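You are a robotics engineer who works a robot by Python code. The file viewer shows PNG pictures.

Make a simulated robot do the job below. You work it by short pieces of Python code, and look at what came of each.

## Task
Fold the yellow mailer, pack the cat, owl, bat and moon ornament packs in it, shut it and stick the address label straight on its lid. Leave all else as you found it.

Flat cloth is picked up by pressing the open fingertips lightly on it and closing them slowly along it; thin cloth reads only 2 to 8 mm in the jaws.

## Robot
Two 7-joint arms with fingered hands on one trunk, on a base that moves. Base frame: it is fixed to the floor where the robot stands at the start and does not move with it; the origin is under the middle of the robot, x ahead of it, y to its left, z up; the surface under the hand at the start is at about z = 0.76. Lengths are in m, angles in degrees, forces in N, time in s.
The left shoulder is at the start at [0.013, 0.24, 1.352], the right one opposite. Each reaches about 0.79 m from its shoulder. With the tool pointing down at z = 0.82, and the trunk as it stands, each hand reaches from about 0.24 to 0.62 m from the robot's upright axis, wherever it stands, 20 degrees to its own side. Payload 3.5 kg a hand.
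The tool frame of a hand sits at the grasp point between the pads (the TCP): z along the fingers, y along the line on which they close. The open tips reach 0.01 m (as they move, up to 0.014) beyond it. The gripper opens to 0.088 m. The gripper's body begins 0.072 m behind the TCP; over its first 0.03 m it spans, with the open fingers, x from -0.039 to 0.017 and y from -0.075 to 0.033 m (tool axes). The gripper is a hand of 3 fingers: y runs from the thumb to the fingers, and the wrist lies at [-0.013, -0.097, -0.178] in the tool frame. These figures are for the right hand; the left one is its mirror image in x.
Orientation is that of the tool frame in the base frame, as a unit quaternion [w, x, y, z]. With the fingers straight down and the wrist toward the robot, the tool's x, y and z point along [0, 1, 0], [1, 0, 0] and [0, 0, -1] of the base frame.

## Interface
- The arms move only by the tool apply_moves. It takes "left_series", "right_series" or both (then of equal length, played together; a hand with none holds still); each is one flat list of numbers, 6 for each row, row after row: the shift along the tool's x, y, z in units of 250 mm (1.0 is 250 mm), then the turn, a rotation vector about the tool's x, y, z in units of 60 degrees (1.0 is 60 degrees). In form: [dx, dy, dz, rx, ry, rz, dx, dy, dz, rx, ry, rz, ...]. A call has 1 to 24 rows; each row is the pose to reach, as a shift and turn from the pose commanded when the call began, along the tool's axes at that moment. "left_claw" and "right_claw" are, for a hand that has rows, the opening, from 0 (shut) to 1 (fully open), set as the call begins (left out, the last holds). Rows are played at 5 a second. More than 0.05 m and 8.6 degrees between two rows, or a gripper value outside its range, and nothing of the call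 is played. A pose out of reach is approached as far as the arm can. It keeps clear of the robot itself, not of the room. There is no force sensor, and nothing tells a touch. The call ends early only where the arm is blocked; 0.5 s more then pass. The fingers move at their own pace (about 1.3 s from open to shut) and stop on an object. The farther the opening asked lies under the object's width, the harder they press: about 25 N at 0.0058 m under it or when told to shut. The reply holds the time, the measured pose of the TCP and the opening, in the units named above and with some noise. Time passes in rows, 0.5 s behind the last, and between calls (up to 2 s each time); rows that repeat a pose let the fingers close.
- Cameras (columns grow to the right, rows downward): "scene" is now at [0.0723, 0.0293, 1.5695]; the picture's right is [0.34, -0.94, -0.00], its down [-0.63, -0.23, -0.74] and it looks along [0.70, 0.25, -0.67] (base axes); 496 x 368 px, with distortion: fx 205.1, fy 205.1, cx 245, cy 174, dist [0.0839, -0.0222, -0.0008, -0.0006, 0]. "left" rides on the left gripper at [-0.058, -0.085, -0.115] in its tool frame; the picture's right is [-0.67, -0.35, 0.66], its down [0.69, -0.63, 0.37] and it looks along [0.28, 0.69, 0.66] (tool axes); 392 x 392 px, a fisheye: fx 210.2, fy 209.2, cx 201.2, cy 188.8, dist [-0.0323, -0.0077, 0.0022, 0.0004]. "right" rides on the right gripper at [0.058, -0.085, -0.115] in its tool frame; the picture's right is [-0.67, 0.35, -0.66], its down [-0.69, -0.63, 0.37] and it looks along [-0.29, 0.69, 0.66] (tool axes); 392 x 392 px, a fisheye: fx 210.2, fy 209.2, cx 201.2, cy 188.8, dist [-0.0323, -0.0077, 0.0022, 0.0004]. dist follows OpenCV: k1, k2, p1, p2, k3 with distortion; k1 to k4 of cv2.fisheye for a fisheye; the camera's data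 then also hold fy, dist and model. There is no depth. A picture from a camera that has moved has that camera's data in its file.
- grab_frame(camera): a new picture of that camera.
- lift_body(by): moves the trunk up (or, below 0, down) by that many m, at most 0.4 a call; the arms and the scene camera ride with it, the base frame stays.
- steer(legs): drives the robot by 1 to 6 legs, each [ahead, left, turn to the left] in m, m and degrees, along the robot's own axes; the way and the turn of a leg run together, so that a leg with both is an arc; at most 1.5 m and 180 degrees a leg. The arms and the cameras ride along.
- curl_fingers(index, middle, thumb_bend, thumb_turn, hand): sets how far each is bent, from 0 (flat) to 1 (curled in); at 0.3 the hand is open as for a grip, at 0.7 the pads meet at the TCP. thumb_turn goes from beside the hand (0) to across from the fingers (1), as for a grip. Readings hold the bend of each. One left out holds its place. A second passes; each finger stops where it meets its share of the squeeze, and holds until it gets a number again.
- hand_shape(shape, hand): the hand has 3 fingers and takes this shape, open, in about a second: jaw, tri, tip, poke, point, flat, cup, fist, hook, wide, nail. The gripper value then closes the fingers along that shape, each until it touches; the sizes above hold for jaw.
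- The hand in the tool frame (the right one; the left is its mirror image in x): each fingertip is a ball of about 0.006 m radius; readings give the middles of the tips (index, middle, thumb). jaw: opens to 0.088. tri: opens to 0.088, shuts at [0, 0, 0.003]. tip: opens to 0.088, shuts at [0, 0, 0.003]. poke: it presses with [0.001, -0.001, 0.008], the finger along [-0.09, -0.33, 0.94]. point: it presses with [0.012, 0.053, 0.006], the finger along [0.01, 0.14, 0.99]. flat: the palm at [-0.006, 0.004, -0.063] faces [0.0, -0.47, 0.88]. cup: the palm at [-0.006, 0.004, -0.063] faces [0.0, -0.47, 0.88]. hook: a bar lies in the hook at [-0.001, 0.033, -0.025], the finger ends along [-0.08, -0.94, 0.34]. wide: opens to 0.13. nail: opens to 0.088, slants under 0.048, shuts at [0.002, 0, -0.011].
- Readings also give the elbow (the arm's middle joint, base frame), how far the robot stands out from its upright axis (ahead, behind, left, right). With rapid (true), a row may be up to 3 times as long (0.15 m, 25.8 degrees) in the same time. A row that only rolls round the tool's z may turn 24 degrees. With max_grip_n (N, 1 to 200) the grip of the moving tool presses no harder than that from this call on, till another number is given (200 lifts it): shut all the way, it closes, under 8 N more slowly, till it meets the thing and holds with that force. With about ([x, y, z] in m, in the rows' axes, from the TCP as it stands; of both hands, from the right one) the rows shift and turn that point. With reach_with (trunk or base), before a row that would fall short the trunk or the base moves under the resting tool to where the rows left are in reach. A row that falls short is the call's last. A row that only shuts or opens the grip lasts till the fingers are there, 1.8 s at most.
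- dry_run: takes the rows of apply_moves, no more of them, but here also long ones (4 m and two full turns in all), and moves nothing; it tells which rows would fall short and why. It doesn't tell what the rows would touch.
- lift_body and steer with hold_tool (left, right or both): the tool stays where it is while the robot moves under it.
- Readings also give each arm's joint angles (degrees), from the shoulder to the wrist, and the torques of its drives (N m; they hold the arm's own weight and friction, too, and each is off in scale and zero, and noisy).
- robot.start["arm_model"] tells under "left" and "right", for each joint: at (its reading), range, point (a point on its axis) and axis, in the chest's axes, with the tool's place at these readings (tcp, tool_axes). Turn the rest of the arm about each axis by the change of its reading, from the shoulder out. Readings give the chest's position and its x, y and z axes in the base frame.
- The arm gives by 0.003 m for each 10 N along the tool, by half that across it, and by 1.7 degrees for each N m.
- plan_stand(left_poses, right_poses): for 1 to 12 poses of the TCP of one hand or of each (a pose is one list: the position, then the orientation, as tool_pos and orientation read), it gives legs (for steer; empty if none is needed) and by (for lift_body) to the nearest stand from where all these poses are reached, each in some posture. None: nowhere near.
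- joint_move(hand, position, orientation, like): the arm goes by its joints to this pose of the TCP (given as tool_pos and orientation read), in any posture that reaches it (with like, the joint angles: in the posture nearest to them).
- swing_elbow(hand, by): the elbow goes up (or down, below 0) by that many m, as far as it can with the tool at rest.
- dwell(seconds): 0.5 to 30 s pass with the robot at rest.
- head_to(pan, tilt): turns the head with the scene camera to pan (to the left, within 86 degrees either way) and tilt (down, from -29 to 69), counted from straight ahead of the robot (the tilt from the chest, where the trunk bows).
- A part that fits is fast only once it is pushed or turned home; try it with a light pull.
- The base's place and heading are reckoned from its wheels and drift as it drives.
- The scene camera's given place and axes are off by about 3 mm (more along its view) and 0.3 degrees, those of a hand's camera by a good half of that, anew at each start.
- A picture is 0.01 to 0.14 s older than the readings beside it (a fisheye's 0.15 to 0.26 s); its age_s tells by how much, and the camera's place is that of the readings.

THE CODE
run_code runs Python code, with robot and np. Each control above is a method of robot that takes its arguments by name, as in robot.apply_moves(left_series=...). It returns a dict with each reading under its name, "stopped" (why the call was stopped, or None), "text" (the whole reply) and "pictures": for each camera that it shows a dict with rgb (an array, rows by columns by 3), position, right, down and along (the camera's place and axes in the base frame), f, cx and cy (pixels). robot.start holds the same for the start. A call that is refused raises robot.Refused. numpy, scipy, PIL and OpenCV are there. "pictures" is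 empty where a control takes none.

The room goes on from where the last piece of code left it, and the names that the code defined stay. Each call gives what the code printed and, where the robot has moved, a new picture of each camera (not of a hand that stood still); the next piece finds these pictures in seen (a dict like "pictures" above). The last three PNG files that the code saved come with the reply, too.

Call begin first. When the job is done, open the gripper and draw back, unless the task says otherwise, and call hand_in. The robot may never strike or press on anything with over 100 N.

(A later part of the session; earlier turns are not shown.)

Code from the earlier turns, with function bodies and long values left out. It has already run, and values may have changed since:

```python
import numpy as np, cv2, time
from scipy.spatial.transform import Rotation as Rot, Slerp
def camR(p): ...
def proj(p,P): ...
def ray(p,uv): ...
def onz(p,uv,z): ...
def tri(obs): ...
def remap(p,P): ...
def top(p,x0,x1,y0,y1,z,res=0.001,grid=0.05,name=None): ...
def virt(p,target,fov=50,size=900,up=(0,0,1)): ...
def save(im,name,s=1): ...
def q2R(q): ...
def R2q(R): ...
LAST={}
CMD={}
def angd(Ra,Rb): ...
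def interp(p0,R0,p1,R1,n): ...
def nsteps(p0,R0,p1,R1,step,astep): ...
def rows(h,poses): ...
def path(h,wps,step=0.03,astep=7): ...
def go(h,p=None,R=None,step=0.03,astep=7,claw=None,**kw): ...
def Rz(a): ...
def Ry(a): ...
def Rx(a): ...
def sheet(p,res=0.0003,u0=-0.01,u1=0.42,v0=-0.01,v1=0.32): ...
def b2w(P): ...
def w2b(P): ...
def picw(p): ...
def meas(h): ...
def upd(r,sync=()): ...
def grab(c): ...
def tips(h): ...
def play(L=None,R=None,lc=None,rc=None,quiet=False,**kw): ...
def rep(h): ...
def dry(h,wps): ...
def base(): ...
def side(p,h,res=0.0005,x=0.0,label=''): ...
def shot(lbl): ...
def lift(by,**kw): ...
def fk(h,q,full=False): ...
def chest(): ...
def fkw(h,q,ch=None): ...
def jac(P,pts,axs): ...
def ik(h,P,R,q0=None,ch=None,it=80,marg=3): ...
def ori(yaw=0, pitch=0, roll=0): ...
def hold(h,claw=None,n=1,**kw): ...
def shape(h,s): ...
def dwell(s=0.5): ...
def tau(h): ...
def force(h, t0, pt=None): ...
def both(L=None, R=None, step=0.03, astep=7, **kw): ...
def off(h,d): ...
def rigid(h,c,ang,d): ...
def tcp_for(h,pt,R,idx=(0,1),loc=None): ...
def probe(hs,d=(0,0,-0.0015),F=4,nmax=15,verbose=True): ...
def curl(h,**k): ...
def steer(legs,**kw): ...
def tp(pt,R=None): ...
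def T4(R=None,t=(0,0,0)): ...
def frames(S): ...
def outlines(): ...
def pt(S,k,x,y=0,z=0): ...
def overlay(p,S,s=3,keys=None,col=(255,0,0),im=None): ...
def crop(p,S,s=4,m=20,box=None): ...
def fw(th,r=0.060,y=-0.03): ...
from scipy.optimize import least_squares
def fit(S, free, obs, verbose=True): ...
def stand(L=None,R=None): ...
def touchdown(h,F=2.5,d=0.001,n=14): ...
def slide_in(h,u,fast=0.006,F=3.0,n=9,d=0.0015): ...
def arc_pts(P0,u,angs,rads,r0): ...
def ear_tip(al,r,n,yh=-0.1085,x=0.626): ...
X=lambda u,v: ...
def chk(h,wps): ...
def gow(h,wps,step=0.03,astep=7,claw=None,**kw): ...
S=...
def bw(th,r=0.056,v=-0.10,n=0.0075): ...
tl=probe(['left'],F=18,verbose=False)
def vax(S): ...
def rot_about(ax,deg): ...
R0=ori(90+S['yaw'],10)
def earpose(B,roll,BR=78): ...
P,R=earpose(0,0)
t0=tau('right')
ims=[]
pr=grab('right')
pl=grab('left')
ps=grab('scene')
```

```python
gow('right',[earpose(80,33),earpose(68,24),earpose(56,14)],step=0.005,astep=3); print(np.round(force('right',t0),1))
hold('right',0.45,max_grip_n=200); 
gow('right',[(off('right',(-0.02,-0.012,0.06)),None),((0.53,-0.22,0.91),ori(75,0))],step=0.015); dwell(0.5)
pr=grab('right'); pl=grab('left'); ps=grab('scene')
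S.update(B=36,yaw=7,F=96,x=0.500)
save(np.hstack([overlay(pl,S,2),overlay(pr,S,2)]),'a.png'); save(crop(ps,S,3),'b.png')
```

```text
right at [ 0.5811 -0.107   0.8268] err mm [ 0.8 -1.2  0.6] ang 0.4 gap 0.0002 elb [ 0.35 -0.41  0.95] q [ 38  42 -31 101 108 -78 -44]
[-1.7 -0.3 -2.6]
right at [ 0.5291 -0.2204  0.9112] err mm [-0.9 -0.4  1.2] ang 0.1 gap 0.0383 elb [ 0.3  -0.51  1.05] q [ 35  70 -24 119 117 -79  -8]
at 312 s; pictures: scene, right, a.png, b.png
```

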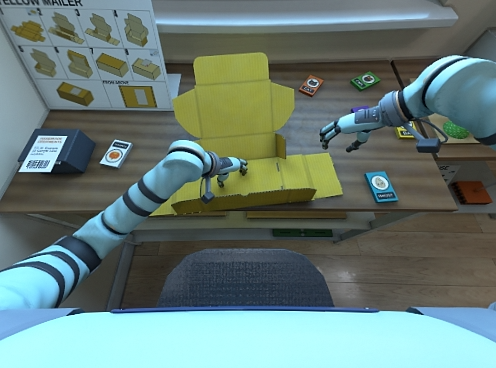

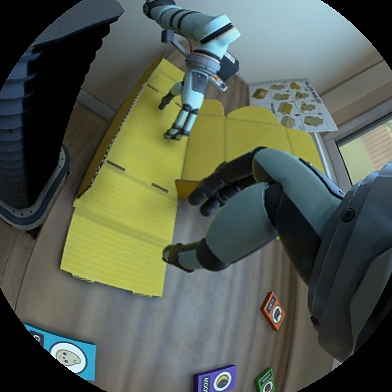

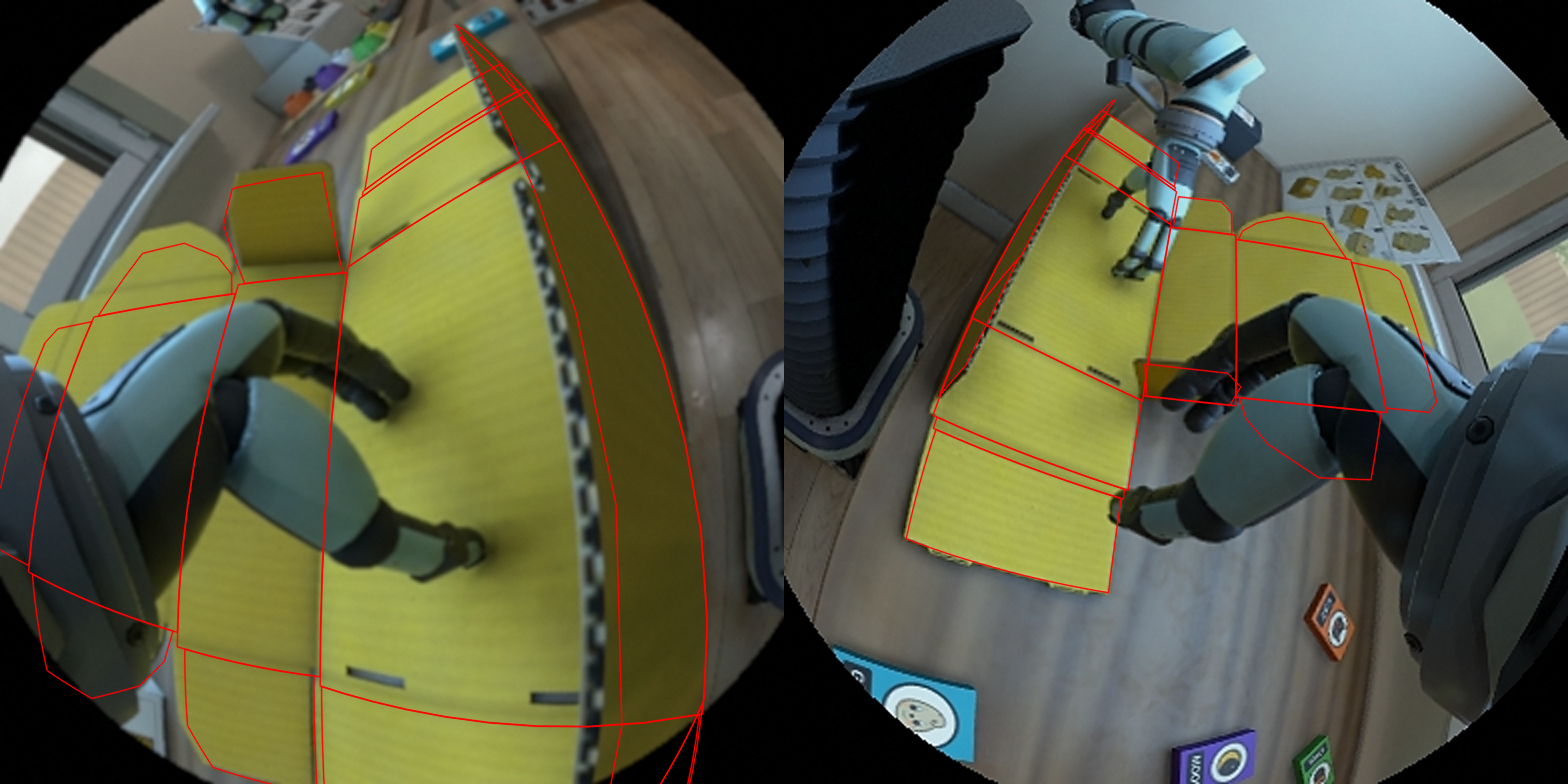

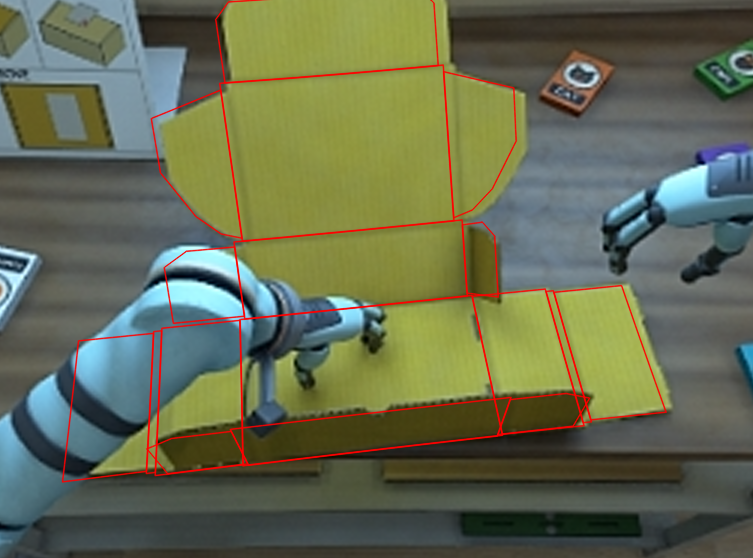

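```python
lib9=r'''
from matplotlib.path import Path as _P
'''
lib9=r'''
from scipy.ndimage import map_coordinates
CRE={'F':[3],'B':[3,1],'FL':[4],'FR':[4],'BL':[4],'BR':[4],'T':[5],'DL':[5],'DR':[5]}
def samples():
    O=outlines(); out=[]
    free={'F':[1],'FL':[0,1,2,3],'FR':[0,1,2,3],'BL':[0,1,2,3],'BR':[0,1,2,3],'T':[0,1,2,3,4],'DL':[1,2,3,4],'DR':[1,2,3,4],'L':[0,2],'R':[0,2],'Li':[0,1,2],'Ri':[0,1,2],
          'base':[0,1,2,3],'B':[0,1,2],'lid':[0,1,2],'Lb':[1],'Rb':[1]}
    for k,es in free.items():
        L=np.array(O[k])
        for i in es:
            a,b=L[i],L[(i+1)%len(L)]; n=max(1,int(np.linalg.norm(b-a)/0.008)); t=(b-a)/np.linalg.norm(b-a)
            for j in range(n): out.append((k,a+(b-a)*(j+.5)/n,t,k in('base','B','lid','Lb','Rb')))
    return out
def inpoly(L,q):
    L=np.array(L); c=np.zeros(len(q),bool)
    for a,b in zip(L,np.roll(L,-1,0)):
        if a[1]!=b[1]: c^=((a[1]>q[:,1])!=(b[1]>q[:,1]))&(q[:,0]<(b[0]-a[0])*(q[:,1]-a[1])/(b[1]-a[1])+a[0])
    return c
def hits(S,o,D,tmax):
    F=frames(S); occ=np.zeros(len(D),bool)
    for k,L in outlines().items():
        Mi=np.linalg.inv(F[k]); oo=Mi[:3,:3]@o+Mi[:3,3]; d=D@Mi[:3,:3].T
        t=-oo[2]/np.where(abs(d[:,2])<1e-9,1e-9,d[:,2]); occ|=(t>0)&(t<tmax)&inpoly(L,oo[:2]+t[:,None]*d[:,:2])
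    return occ
def yel(rgb):
    f=rgb.astype(float); m=(f[...,0]+f[...,1])/2
    return np.clip(((m-f[...,2])/(m+12)-0.27)/0.15,0,1)*(f[...,1]>0.72*f[...,0])
def afit(S,free,pics,radii=(7,5,3,2.5),verbose=True):
    SM=samples(); ks=[s[0] for s in SM]; Q=np.array([[*s[1],0,1] for s in SM]); Tn=np.array([[*s[2],0,0] for s in SM]); cre=np.array([s[3] for s in SM])
    def W(S):
        F=frames(S); M=np.array([F[k] for k in ks]); return np.einsum('nij,nj->ni',M,Q)[:,:3],np.einsum('nij,nj->ni',M,Tn)[:,:3]
    sc=np.array([0.001 if k in 'xyz' else 1 for k in free]); S0=dict(S)
    for Rd in radii:
        P,Tt=W(S); obs=[]
        for p in pics:
            o=np.asarray(p['position']); D=P-o; dist=np.linalg.norm(D,axis=1); D/=dist[:,None]
            uv=proj(p,P); t=proj(p,P+Tt*0.002)-uv; tl=np.linalg.norm(t,axis=1)+1e-9; n=np.c_[-t[:,1],t[:,0]]/tl[:,None]; H,Wd=p['rgb'].shape[:2]
            ok=~hits(S,o,D,dist-0.004)&(uv[:,0]>8)&(uv[:,1]>8)&(uv[:,0]<Wd-8)&(uv[:,1]<H-8)
            if p['model']=='fisheye': ok&=np.hypot(uv[:,0]-p['cx'],uv[:,1]-p['cy'])<205
            idx=np.where(ok)[0]; ss=np.arange(-Rd-1,Rd+1.01,0.5); pts=uv[idx,None]+ss[None,:,None]*n[idx,None]
            smp=lambda im:map_coordinates(im,[pts[...,1],pts[...,0]],order=1)
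            Y=smp(yel(p['rgb'])); C=np.stack([smp(p['rgb'][...,c].astype(float)) for c in range(3)],-1)
            g=np.linalg.norm(C[:,4:]-C[:,:-4],axis=-1)/(C[:,2:-2].mean(-1)+25)*np.maximum(Y[:,4:],Y[:,:-4])+0.4*abs(Y[:,4:]-Y[:,:-4]); s2=ss[2:-2]
            j=np.argmax(g*np.exp(-0.5*(s2/Rd)**2),1); gj=g[np.arange(len(j)),j]; good=gj>0.3
            obs.append((p,idx[good],(uv[idx]+s2[j][:,None]*n[idx])[good],n[idx][good]))
        def res(v):
            S2=dict(S); S2.update({k:S.get(k,0)+a for k,a in zip(free,v*sc)}); P,_=W(S2)
            return np.concatenate([((proj(p,P[i])-u)*n).sum(1) for p,i,u,n in obs]+[v*0.03])
        r=least_squares(res,np.zeros(len(free)),loss='cauchy',f_scale=max(0.8,Rd/4),max_nfev=15)
        S=dict(S); S.update({k:round(float(S.get(k,0)+a),4 if k in 'xyz' else 1) for k,a in zip(free,r.x*sc)})
    if verbose: print({k:S[k] for k in free},'n',[len(o[1]) for o in obs],'med px %.2f'%np.median(abs(r.fun[:-len(free)])))
    return S
def look(cams=('left','right','scene'),free=None,show=True):
    global S
    P={c:grab(c) for c in cams}
    if free: S=afit(S,free,list(P.values()))
    if show: view(P)
    return P
def view(P,name='a.png'):
    ims=[]
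    for c,p in P.items():
        if c=='scene':
            c0=proj(p,np.array([[S['x']+0.03,S['y'],0.85]]))[0]; x0=int(np.clip(c0[0]-110,0,496-220)); y0=int(np.clip(c0[1]-110,0,368-196))
            ims.append(overlay(p,S,3)[y0*3:y0*3+588,x0*3:x0*3+660])
        else: ims.append(overlay(p,S,1.5))
    save(np.hstack(ims),name)
'''
open('lib9.py','w').write(lib9); exec(lib9)
fr=['x','y','yaw','B','F','BR','lid']
for q in (pl,pr,ps): afit(S,fr,[q])
S=afit(S,fr,[pl,pr,ps]); view(dict(left=pl,right=pr,scene=ps))
```

```text
{'x': 0.4997, 'y': 0.0057, 'yaw': 6.2, 'B': 41.3, 'F': 97.8, 'BR': 82.1, 'lid': -1.9} n [221] med px 0.62
{'x': 0.4995, 'y': 0.0126, 'yaw': 6.4, 'B': 42.0, 'F': 98.3, 'BR': 80.4, 'lid': -3.4} n [296] med px 0.50
{'x': 0.5004, 'y': 0.0074, 'yaw': 6.6, 'B': 43.8, 'F': 99.1, 'BR': 82.5, 'lid': -7.0} n [339] med px 0.50
{'x': 0.4996, 'y': 0.008, 'yaw': 6.4, 'B': 43.6, 'F': 98.0, 'BR': 82.9, 'lid': -5.2} n [220, 280, 339] med px 0.53
at 312 s; pictures: a.png
```

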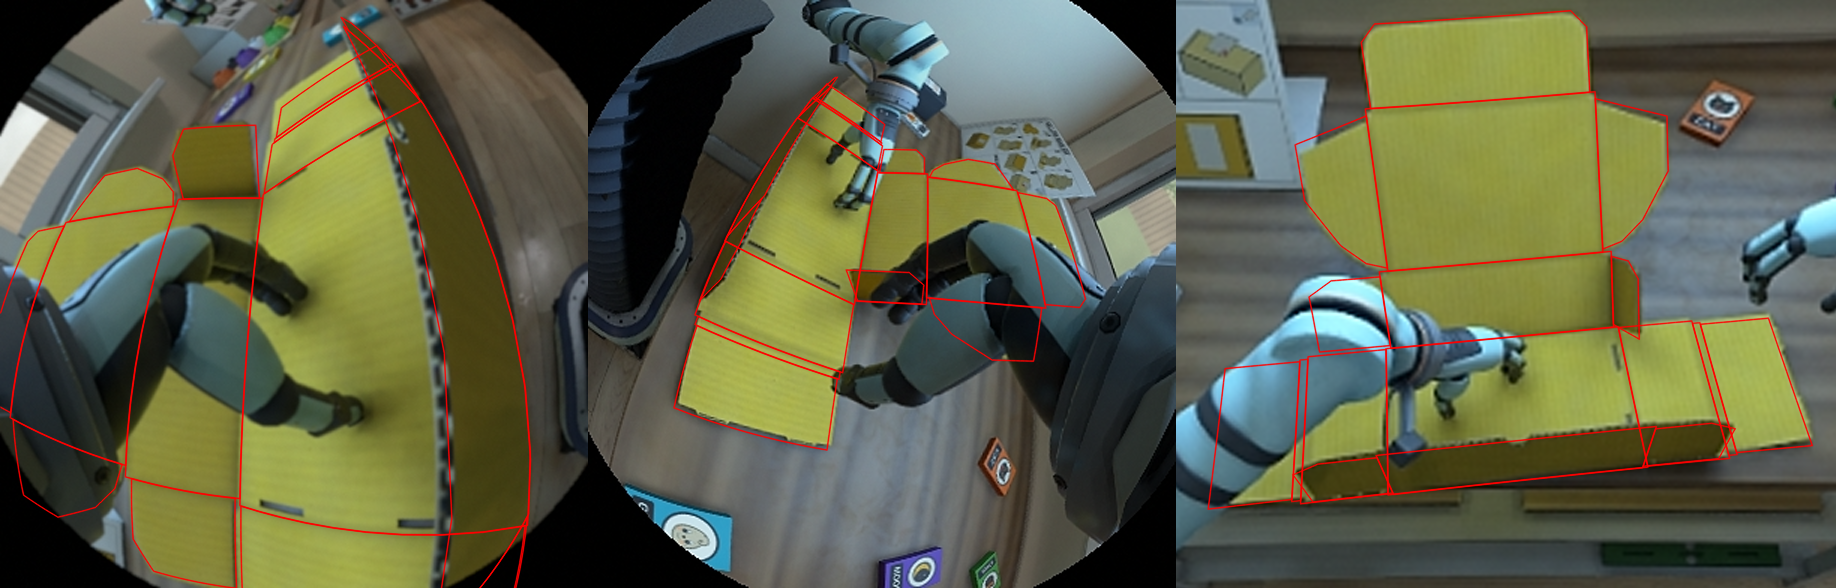

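```python
curl('right',index=0.3,middle=0.3,thumb_bend=0.32,thumb_turn=0.0); dwell(1.5); print(LAST['right_fingertips'])
PAD={'right':np.array([-0.002,0.0495,0.003]),'left':np.array([0.002,0.0495,0.003])}
def padpose(h,p,R): return (np.asarray(p,float)-R@PAD[h],R)
def earp(k,beta,d=0.052,s=0.036,n=0.008,**ov):
    sg={'FL':1,'FR':-1,'BL':-1,'BR':1}[k]
    return pt(dict(S,**ov,**{k:beta}),k,d,sg*s,-n)
Y=S['yaw']
wp=[padpose('right',earp('FR',0,n=0.022,F=95)+[0,0,0.07],ori(Y+45,0)),padpose('right',earp('FR',0,n=0.022,F=95),ori(Y+45,0))]
wp2=[padpose('right',earp('FR',b,F=94),ori(Y+45+b*0.42,0)) for b in (0,15,30,45,60,75,90,105,118,130)]
chk('right',wp+wp2)
gow('right',wp,step=0.02); t0=tau('right')
gow('right',wp2[:4],step=0.006,astep=4); print(np.round(force('right',t0),1))
S['FR']=45; P=look(free=['x','y','yaw','F','FR'])
```

```text
[[0.0042, 0.0499, 0.0021], [-0.0104, 0.0493, 0.0032], [0.0778, -0.0371, -0.0359]]
Traceback (most recent call last):
  File "code55", line 11, in <module>
    chk('right',wp+wp2)
    ~~~^^^^^^^^^^^^^^^^
RuntimeError: DRY: right hand would fall short: row 1, 2 (row 1: joint 4 at its end (1 is at the shoulder); short by 0.044 m and 7.0 degrees; another posture of the arm reaches the last pose; with reach_with the robot looks for a place from which the rows are in reach)
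at 315 s; pictures: scene, right
```

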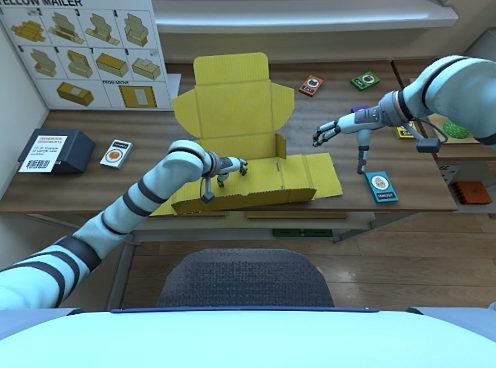

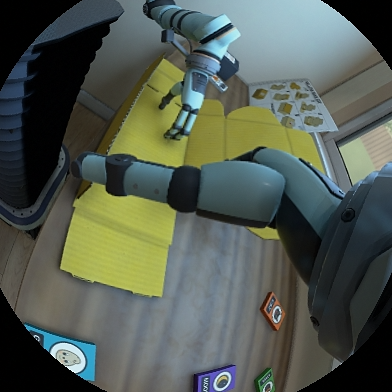

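```python
go('left',off('left',(0,0,0.03)),quiet=True)
steer([[-0.07,0,0]],hold_tool='both'); lift(0.09,hold_tool='both'); dwell(0.5); upd(LAST,('left','right'))
print(LAST['right_fingertips'],LAST['right_bend']); rep('left'); rep('right')
S['FR']=0; P=look(free=['x','y','yaw','B','F','BR','lid'])
Y=S['yaw']
wp=[padpose('right',earp('FR',0,n=0.022,F=95)+[0,0,0.07],ori(Y+45,0)),padpose('right',earp('FR',0,n=0.022,F=95),ori(Y+45,0))]
wp2=[padpose('right',earp('FR',b,F=94),ori(Y+45+b*0.42,0)) for b in (0,15,30,45,60,75,90,105,118,130)]
chk('right',wp+wp2)
```

```text
base (array([ 0.0472, -0.0016]), 0.0) None L [0.5136 0.0399 0.7928] R [ 0.5344 -0.2208  0.9093]
chest [ 0.0383 -0.0016  1.2287] [ 0.998  0.004 -0.065] [-0.307, 0.148] [0.529, 0.264, 0.378, 0.519] None L [0.513  0.0392 0.7921] R [ 0.5344 -0.2211  0.9088]
[[0.0042, 0.0499, 0.0021], [-0.0094, 0.0496, 0.0025], [0.0913, -0.0221, -0.0677]] [0.3, 0.3, 0.34, 0.02]
left at [0.5128 0.0393 0.7924] err mm [0. 0. 0.] ang 0.0 gap 0.0587 elb [0.24 0.3  0.98] q [ 30  18 -37  84  59 -68   2]
right at [ 0.534  -0.221   0.9093] err mm [0. 0. 0.] ang 0.0 gap 0.116 elb [ 0.26 -0.44  1.08] q [ 38  50 -33  89 110 -81 -26]
{'x': 0.501, 'y': 0.0095, 'yaw': 6.3, 'B': 43.3, 'F': 98.1, 'BR': 82.1, 'lid': -4.7} n [224, 264, 351] med px 0.52
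at 320 s; pictures: scene, right, left, a.png
```

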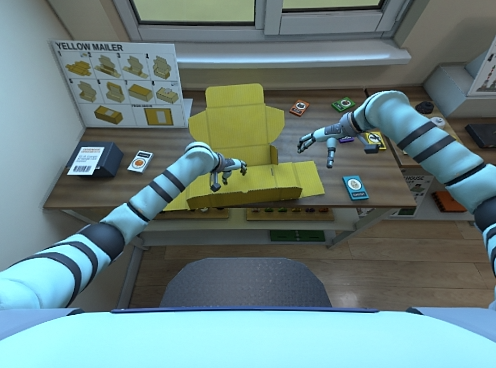

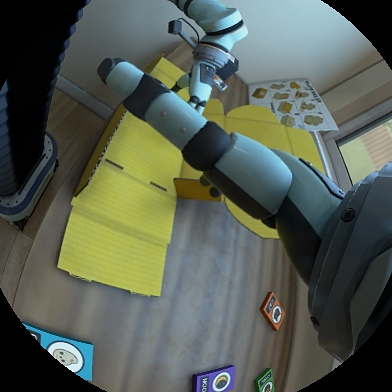

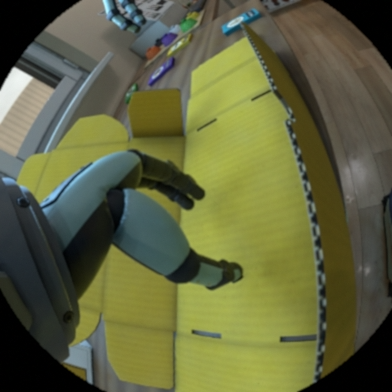

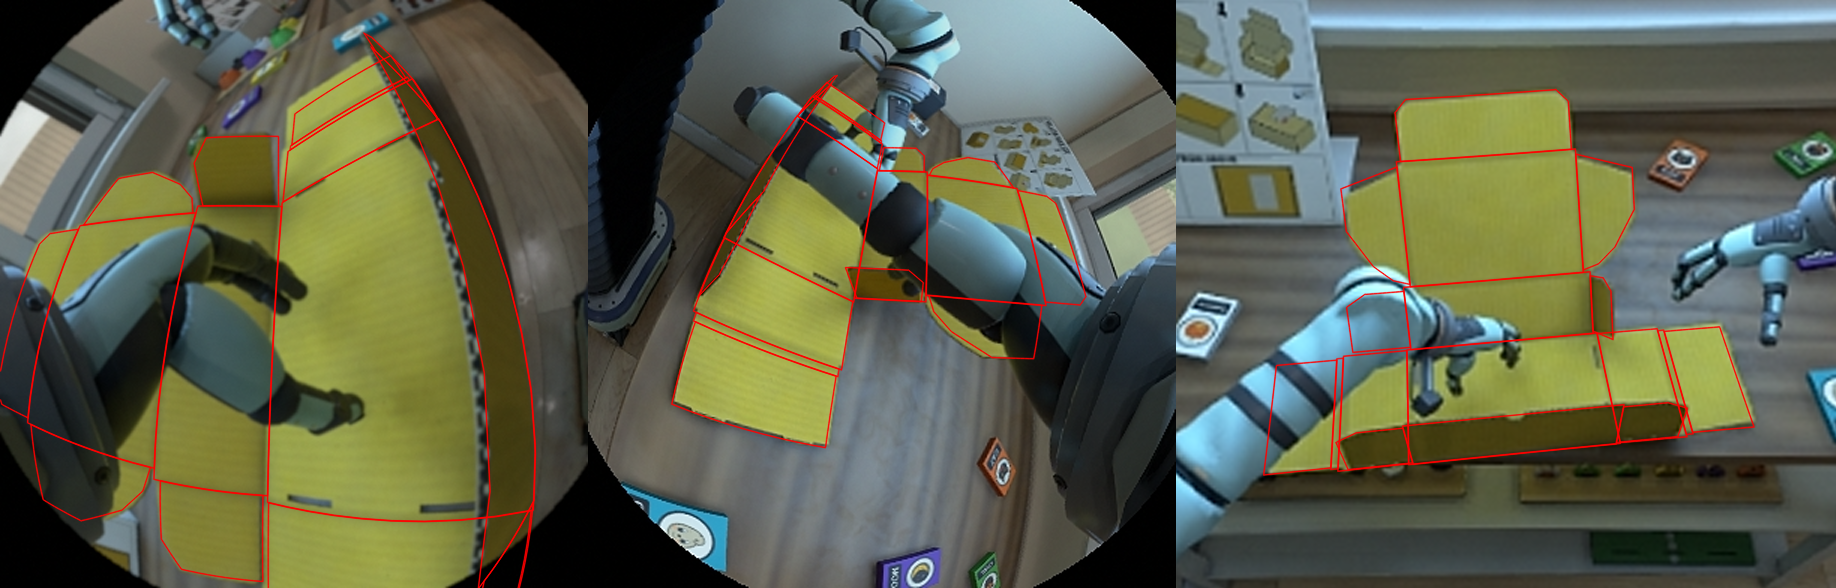

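```python
go('left',(0.512,0.04,0.777),step=0.01,quiet=True); tl=probe(['left'],F=16,verbose=False); print(tips('left')[:,2],force('left',tl['left']))
gow('right',[(np.array((0.45,-0.21,0.92)),ori(65,0))]+wp,step=0.02); t0=tau('right')
gow('right',wp2[:4],step=0.006,astep=4); print(np.round(force('right',t0),1))
S['FR']=45; P=look(free=['x','y','yaw','F','FR'])
```

```text
[0.7698 0.7698 0.7686] [  1.2044  -2.8797 -21.6649]
right at [ 0.3897 -0.2068  0.8026] err mm [-1.2  0.2  0.3] ang 0.3 gap 0.116 elb [ 0.12 -0.46  1.03] q [  6  52 -34 115  65 -56   2]
right at [ 0.451  -0.2014  0.8   ] err mm [-4.7 -1.1  1.8] ang 0.5 gap 0.116 elb [ 0.2  -0.45  1.04] q [ 23  49 -40  96  92 -60 -28]
[ 6.7  2.5 -1.1]
{'x': 0.5053, 'y': 0.0095, 'yaw': 8.6, 'F': 124.4, 'FR': 41.1} n [145, 256, 308] med px 0.54
at 333 s; pictures: scene, right, left, a.png
```

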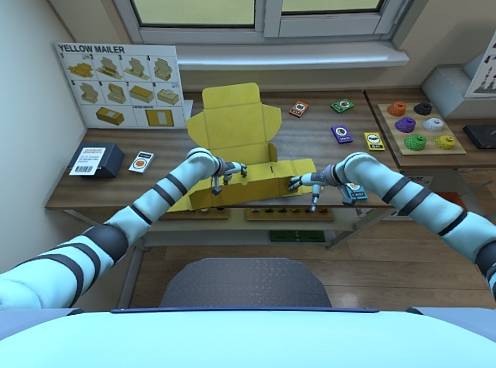

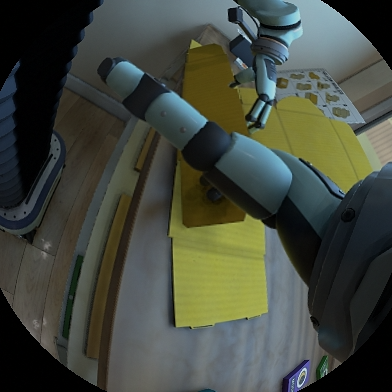

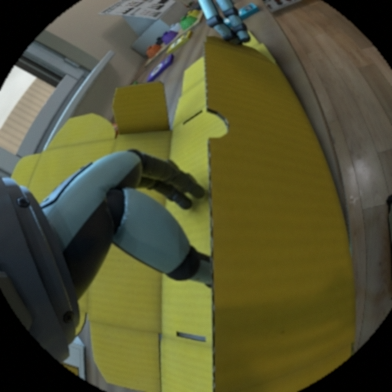

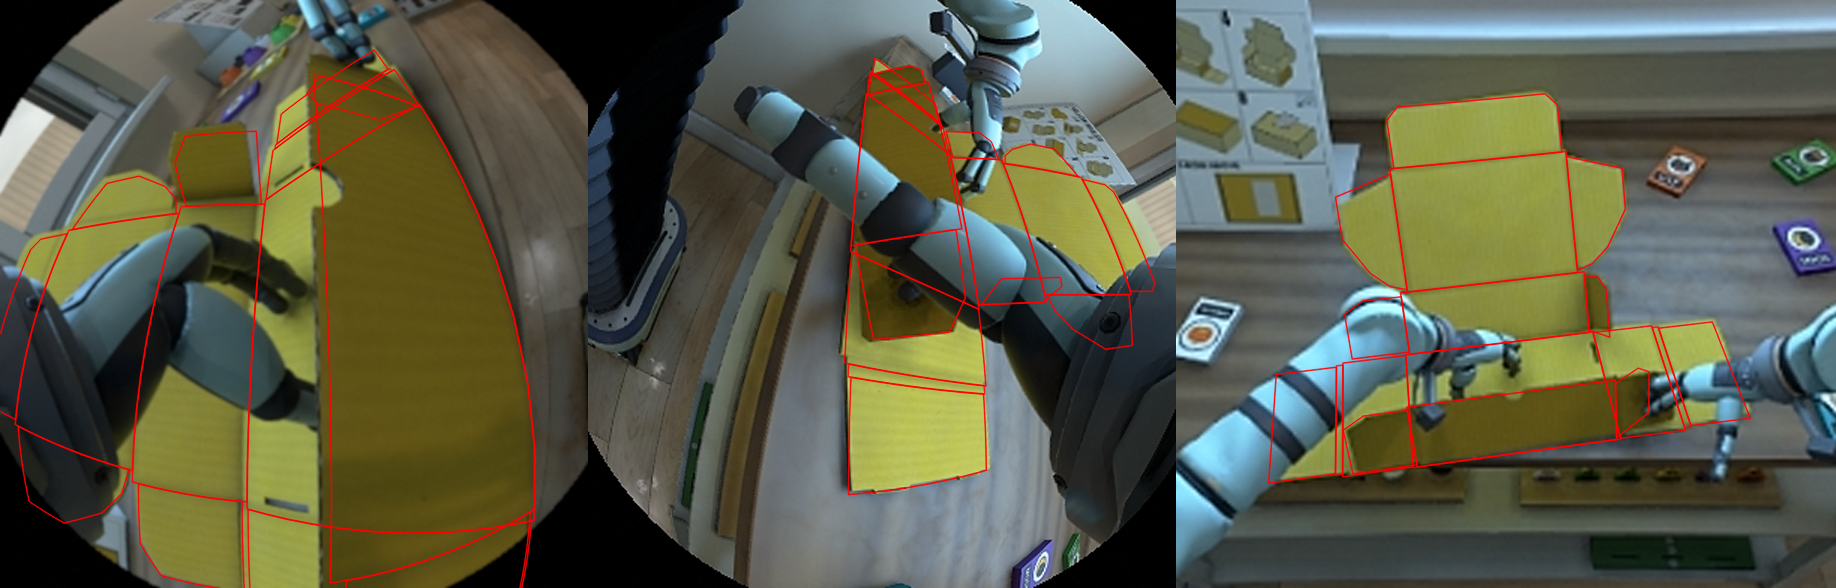

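```python
gow('right',wp2[:3][::-1]+wp[::-1],step=0.012)
S.update(F=98,FR=0); P=look(free=['x','y','yaw','F','FR','B','BR','lid'])
print(tips('left'))
```

```text
right at [ 0.3895 -0.2067  0.8724] err mm [-1.4  0.2  0.1] ang 0.3 gap 0.116 elb [ 0.13 -0.49  1.07] q [ 10  59 -31 126  71 -63  14]
{'x': 0.5071, 'y': 0.0094, 'yaw': 9.4, 'F': 98.8, 'FR': 0.9, 'B': 46.9, 'BR': 80.4, 'lid': -9.4} n [201, 278, 323] med px 0.50
[[0.5329 0.0047 0.7712]
 [0.5439 0.0126 0.7713]
 [0.4932 0.0699 0.7705]]
at 337 s; pictures: scene, right, a.png
```

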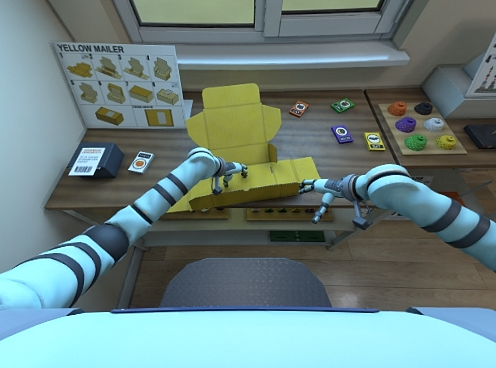

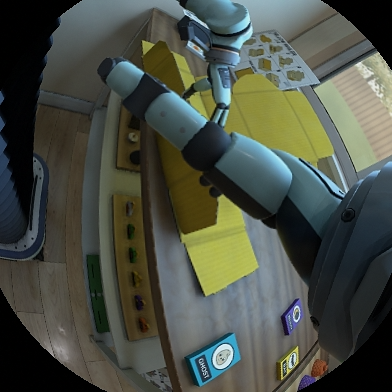

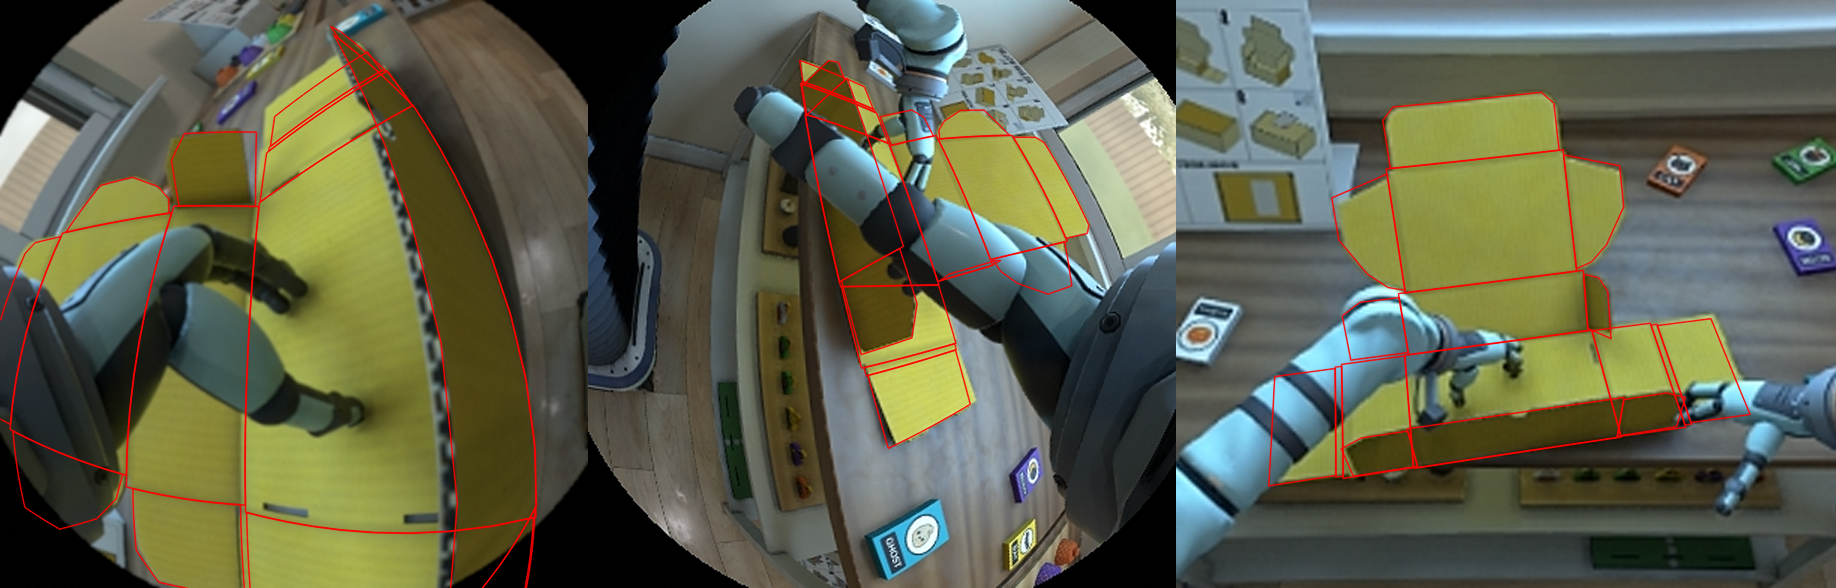

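```python
gow('left',[(off('left',(0,0,0.10)),None),((0.365,0.125,0.875),ori(-15,0)),((0.355,0.125,0.783),None)],step=0.025,claw=0.7)
gow('right',[padpose('right',(0.425,-0.105,0.86),ori(20,0)),padpose('right',(0.425,-0.105,0.781),ori(20,0))],step=0.025)
xl=tips('left')[:2,0].max(); xr=tips('right')[:2,0].max(); print(tips('left'),tips('right'))
both([(off('left',(0.452-xl,0,0)),None)],[(off('right',(0.452-xr,0,0)),None)],step=0.006)
both([(off('left',(-0.02,0,0)),None),(off('left',(-0.02,0,0.10)),None)],[(off('right',(-0.02,0,0)),None),(off('right',(-0.03,-0.07,0.09)),None)],step=0.02)
S.update(x=0.536,y=0.005,yaw=0.5); P=look(free=['x','y','yaw','F','B','BR','lid'])
```

```text
left at [0.3542 0.1264 0.7837] err mm [-0.8  1.4  0.7] ang 0.3 gap 0.0594 elb [0.05 0.36 0.95] q [ -4  27 -39 122  18 -77  54]
right at [ 0.3751 -0.1206  0.7845] err mm [-2.7 -0.5  0.5] ang 0.4 gap 0.116 elb [ 0.1  -0.38  0.96] q [  3  32 -43 118  23 -75  56]
[[0.3878 0.1106 0.7809]
 [0.3915 0.1268 0.7797]
 [0.3177 0.1364 0.7817]] [[ 0.4193 -0.0986  0.7821]
 [ 0.4257 -0.113   0.7803]
 [ 0.3227 -0.0428  0.8524]]
left at [0.415  0.1254 0.784 ] err mm [-0.5  0.4  1. ] ang 0.2 gap 0.0594 elb [0.11 0.35 0.95] q [  5  25 -36 113  25 -77  52]
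right at [ 0.4028 -0.1194  0.7841] err mm [-1.3  0.6  0.1] ang 0.4 gap 0.116 elb [ 0.12 -0.38  0.96] q [  7  31 -42 115  26 -75  54]
left at [0.3949 0.1249 0.8842] err mm [-0.6 -0.1  1.2] ang 0.2 gap 0.0594 elb [0.11 0.34 0.95] q [   5   22  -30  132   38 -104   58]
right at [ 0.3712 -0.1891  0.8744] err mm [-2.9  0.9  0.4] ang 0.4 gap 0.116 elb [ 0.1  -0.45  1.01] q [  2  46 -30 136  44 -85  57]
{'x': 0.5402, 'y': 0.0203, 'yaw': -1.1, 'F': 100.8, 'B': 38.6, 'BR': 81.4, 'lid': 0.9} n [311, 329, 351] med px 0.94
at 348 s; pictures: scene, right, left, a.png
```

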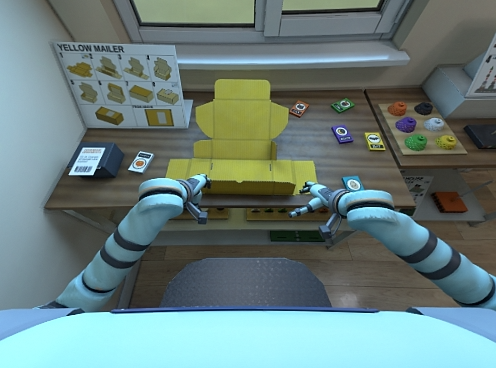

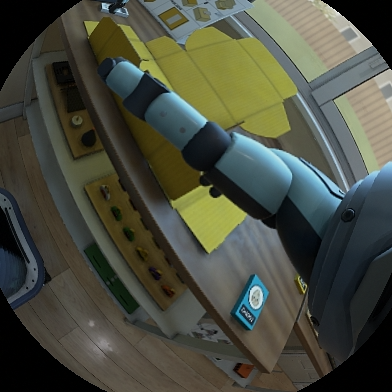

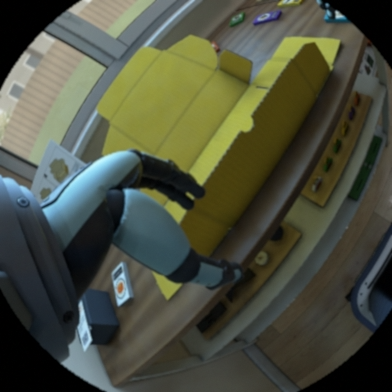

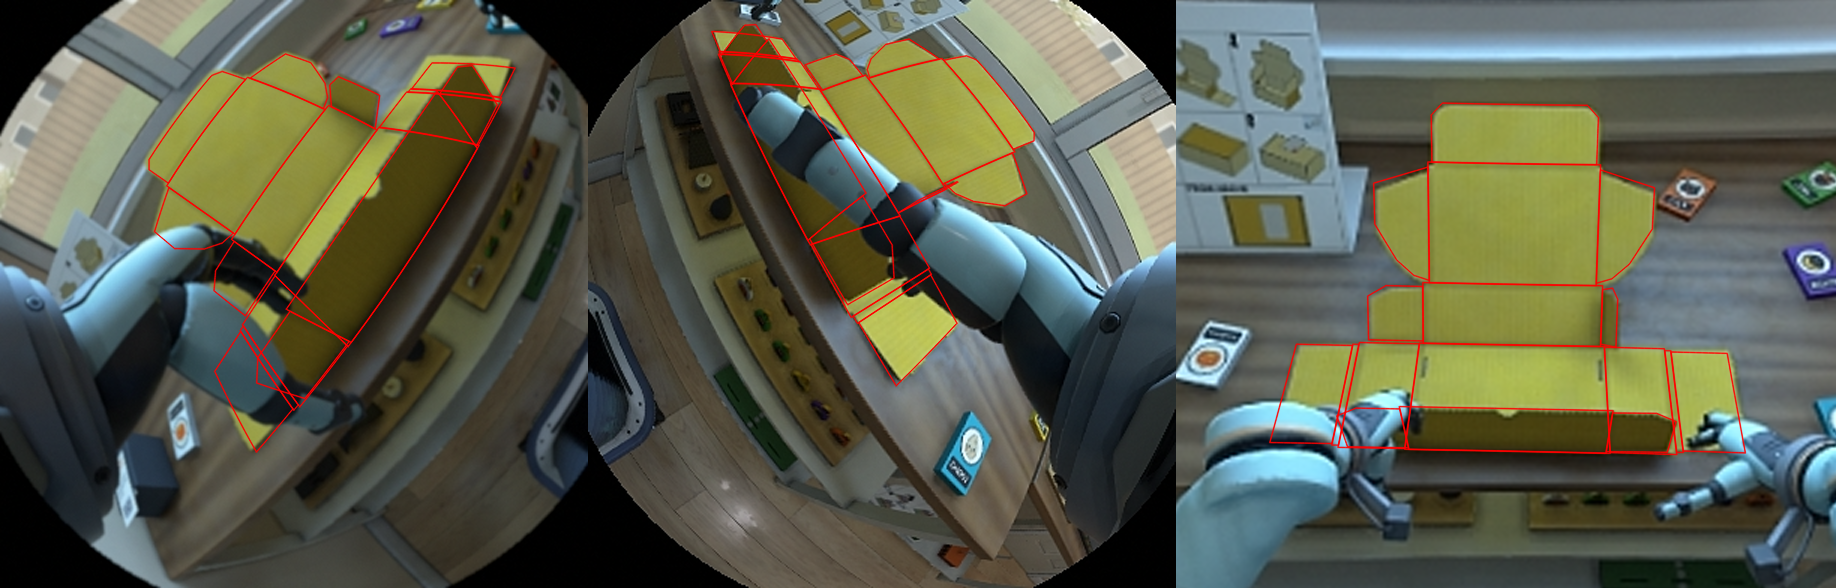

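```python
def bx(u,v,z=0): return pt(S,'base',u,v,z)+[0,0,-0.0015]   # z counted from the table
def holdbase(h,u,v,yaw,claw=0.7,F=16,top=0.13):
    R=ori(S['yaw']+yaw,0); p=bx(u,v,0.018)
    gow(h,[(p+[0,0,top-0.018],R),(p,R)],step=0.025,claw=claw,quiet=True); t=probe([h],F=F,verbose=False); print('hold',tips(h)[:,2],np.round(force(h,t[h]),1)); return t
shape('right','jaw')
tl=holdbase('left',0.005,0.04,-55)
def earpinch(k,beta,wall,d=0.045,s=0.050,lag=0):
    sg={'FL':1,'FR':-1,'BL':-1,'BR':1}[k]; S2=dict(S,**{k[0]:wall,k:beta})
    yaw={'FR':beta-lag,'FL':-(beta-lag)}[k]
    return (pt(S2,k,d,sg*s),ori(S['yaw']+yaw,0))
P0,R0=earpinch('FR',0,98)
seq=[earpinch('FR',0,88)]+[earpinch('FR',b,88) for b in (15,30,45,60,75,90,105,118,130)]
chk('right',[(P0+[0,0,0.06],R0),(P0,R0)]+seq)
gow('right',[(P0+[0,0,0.06],R0),(P0,R0)],claw=0.45,step=0.02)
hold('right',0.0,max_grip_n=25); dwell(0.5); t0=tau('right')
gow('right',seq[:4],step=0.006,astep=5); print(np.round(force('right',t0),1))
S.update(F=88,FR=40); P=look(free=['x','y','yaw','F','FR'])
```

```text
hold [0.7688 0.7697 0.7682] [  0.1   0.3 -17.1]
right at [ 0.4634 -0.1402  0.8114] err mm [-2.7  0.6  0.4] ang 0.3 gap 0.0391 elb [ 0.16 -0.35  0.96] q [ 14  26 -37 110  27 -91  75]
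right at [ 0.4865 -0.1293  0.8134] err mm [-2.9 -1.3  0.8] ang 0.3 gap 0.0 elb [ 0.23 -0.41  1.03] q [ 30  43 -49 101  56 -57  26]
[0.8 1.1 3.8]
{'x': 0.539, 'y': 0.0188, 'yaw': -1.1, 'F': 87.6, 'FR': 44.4} n [230, 308, 320] med px 0.65
at 364 s; pictures: scene, right, left, a.png
```

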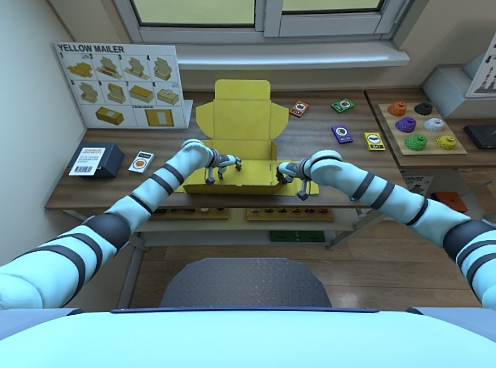

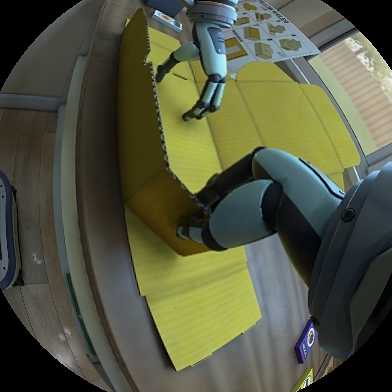

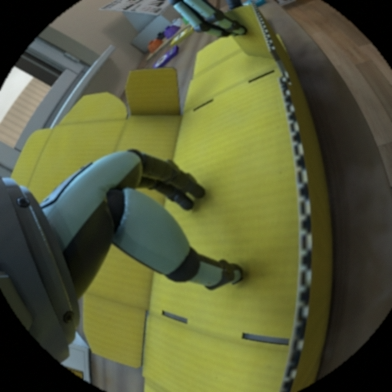

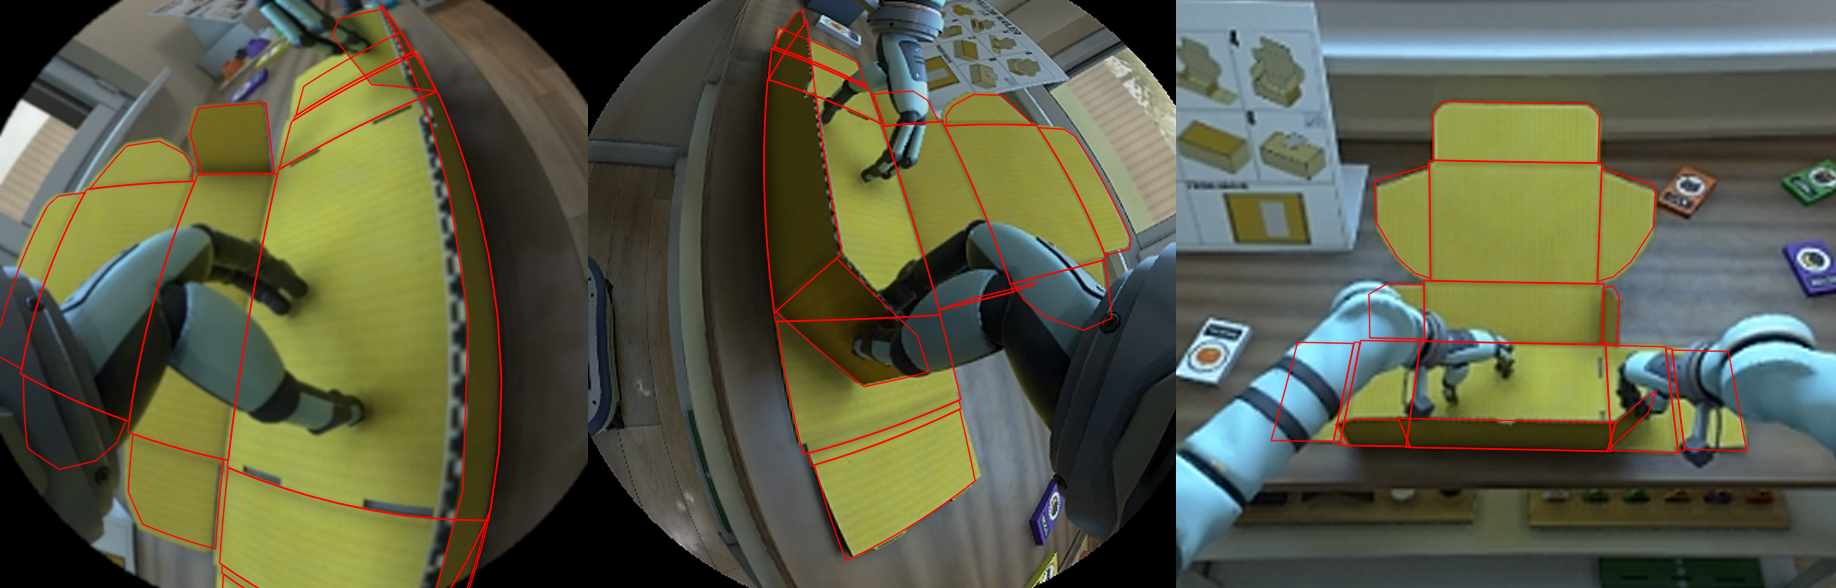

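```python
gow('right',seq[4:],step=0.006,astep=5); print(np.round(force('right',t0),1)); dwell(0.5)
S.update(FR=128); P=look(free=['x','y','yaw','F','FR'],show=False)
gow('right',[earpinch('FR',b,90) for b in (115,102,92)],step=0.006,astep=5)
hold('right',0.4,max_grip_n=200); go('right',off('right',(0,0,0.06))); gow('right',[(off('right',(0,-0.09,0)),None)])
S.update(FR=90,F=93); P=look(free=['x','y','yaw','F','FR','B','BR','lid'])
```

```text
right at [ 0.4887 -0.0673  0.8127] err mm [-4.5  0.1  0. ] ang 0.1 gap 0.0 elb [ 0.34 -0.3   1.07] q [ 55  24 -59  59 124 -94 -68]
[-0.1  0.9  7.2]
{'x': 0.5388, 'y': 0.0181, 'yaw': -1.4, 'F': 87.0, 'FR': 130.7} n [239, 96, 289] med px 0.67
right at [ 0.5003 -0.0977  0.8136] err mm [-2.7 -0.7  2.1] ang 0.3 gap 0.0 elb [ 0.3  -0.37  1.06] q [ 46  38 -57  79 106 -64 -41]
right at [ 0.4986 -0.096   0.8718] err mm [-4.4  1.   0.3] ang 0.3 gap 0.0346 elb [ 0.31 -0.39  1.09] q [ 50  43 -57  88 109 -68 -32]
right at [ 0.5001 -0.1869  0.8706] err mm [-2.9  0.1 -0.9] ang 0.4 gap 0.0346 elb [ 0.28 -0.44  1.1 ] q [ 45  52 -52  87 118 -72 -44]
{'x': 0.5384, 'y': 0.0195, 'yaw': -1.3, 'F': 90.5, 'FR': 90.0, 'B': 42.9, 'BR': 80.9, 'lid': -4.3} n [252, 195, 344] med px 0.52
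at 375 s; pictures: scene, right, a.png
```

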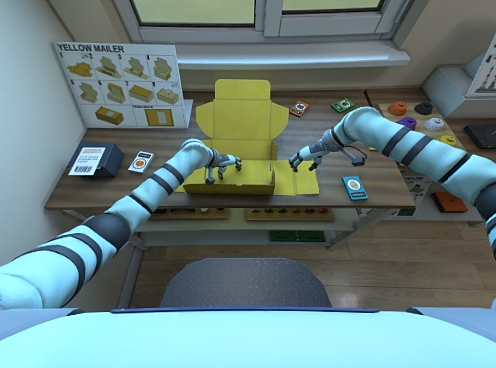

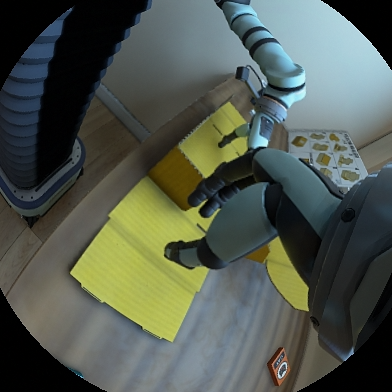

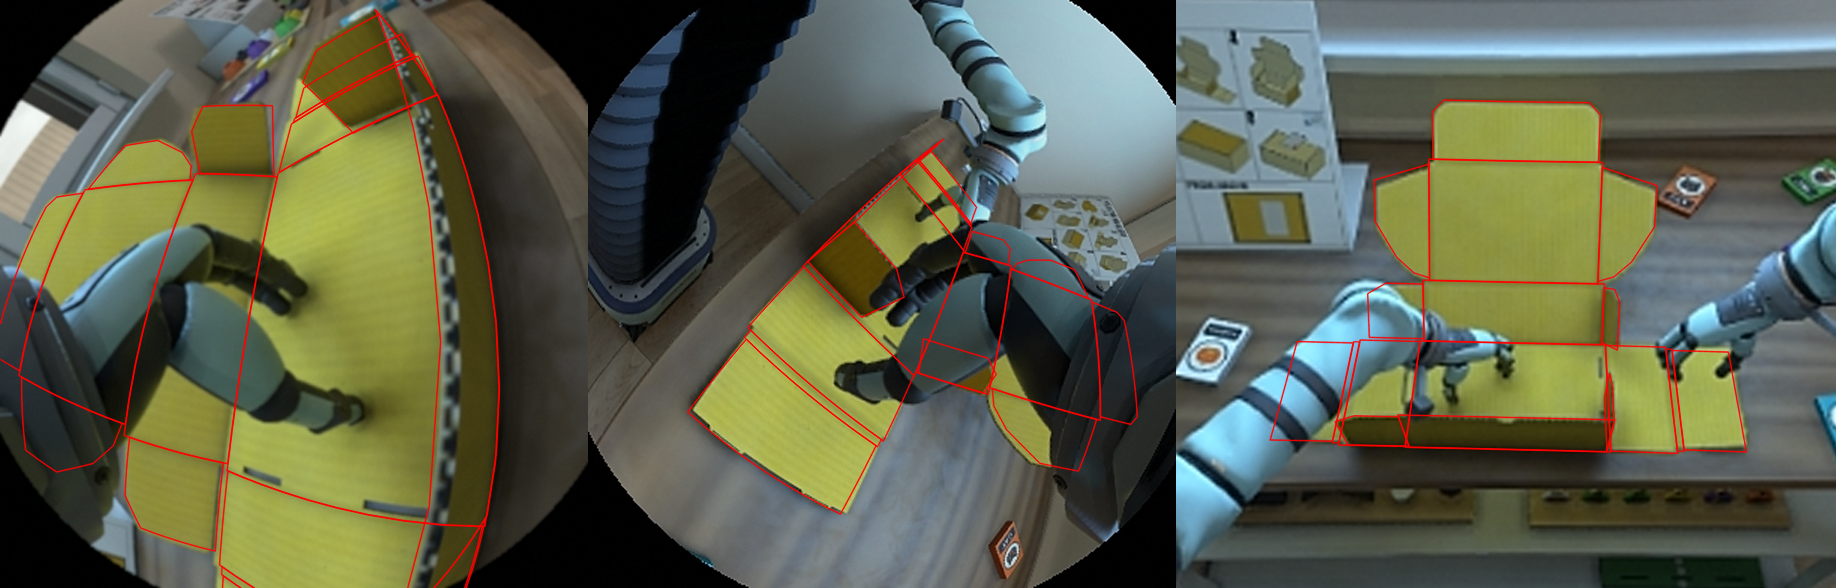

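```python
gow('right',[((0.58,-0.26,0.87),ori(80,10))],claw=1.0)
curl('right',index=0.15,middle=0.15); dwell(1); print(LAST['right_fingertips'])
loc=np.mean(LAST['right_fingertips'][:2],0)+[0,0.001,0]
Rr=ori(82,10)
def brp(beta,n=0.0075): return (earp('BR',beta,d=0.058,s=0.036,n=n)-Rr@loc,Rr)
print([earp('BR',b,d=0.058,s=0.036) for b in (81,105,127)])
gow('right',[brp(81,0.03),brp(81,0.01)],step=0.015)
gow('right',[brp(b) for b in (90,102,114,126)],step=0.005); dwell(0.5)
S['BR']=124; P=look(cams=('left','scene'),free=['BR','B','lid'],show=False)
gow('right',[brp(100),brp(81,0.03),(np.array((0.56,-0.27,0.89)),ori(70,5))],step=0.015)
S['BR']=87; P=look(free=['x','y','yaw','F','FR','B','BR','lid'])
```

```text
right at [ 0.5791 -0.2593  0.8694] err mm [-0.9  0.7 -0.6] ang 0.4 gap 0.0796 elb [ 0.29 -0.42  1.09] q [ 46  47 -42  58 134 -79 -61]
[[0.0068, 0.0658, -0.0066], [-0.0098, 0.0712, -0.0027], [-0.0003, -0.0502, 0.0011]]
[array([ 0.6016, -0.1164,  0.8271]), array([ 0.6007, -0.0922,  0.8286]), array([ 0.6059, -0.071 ,  0.8235])]
right at [ 0.5895 -0.1838  0.8113] err mm [-1.3  1.4  1.1] ang 0.4 gap 0.102 elb [ 0.32 -0.35  1.07] q [ 49  33 -44  46 127 -74 -67]
right at [ 0.5929 -0.1383  0.8082] err mm [-2.   0.   1.2] ang 0.3 gap 0.1017 elb [ 0.33 -0.33  1.07] q [ 51  29 -48  45 125 -69 -66]
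{'BR': 131.0, 'B': 45.2, 'lid': -13.3} n [251, 336] med px 0.50
right at [ 0.5578 -0.2699  0.8904] err mm [-2.2  0.1  0.4] ang 0.1 gap 0.102 elb [ 0.26 -0.46  1.12] q [ 42  58 -45  77 124 -65 -45]
{'x': 0.54, 'y': 0.0203, 'yaw': -1.3, 'F': 90.1, 'FR': 91.2, 'B': 37.5, 'BR': 96.7, 'lid': -3.3} n [246, 325, 340] med px 0.53
at 389 s; pictures: scene, right, a.png
```

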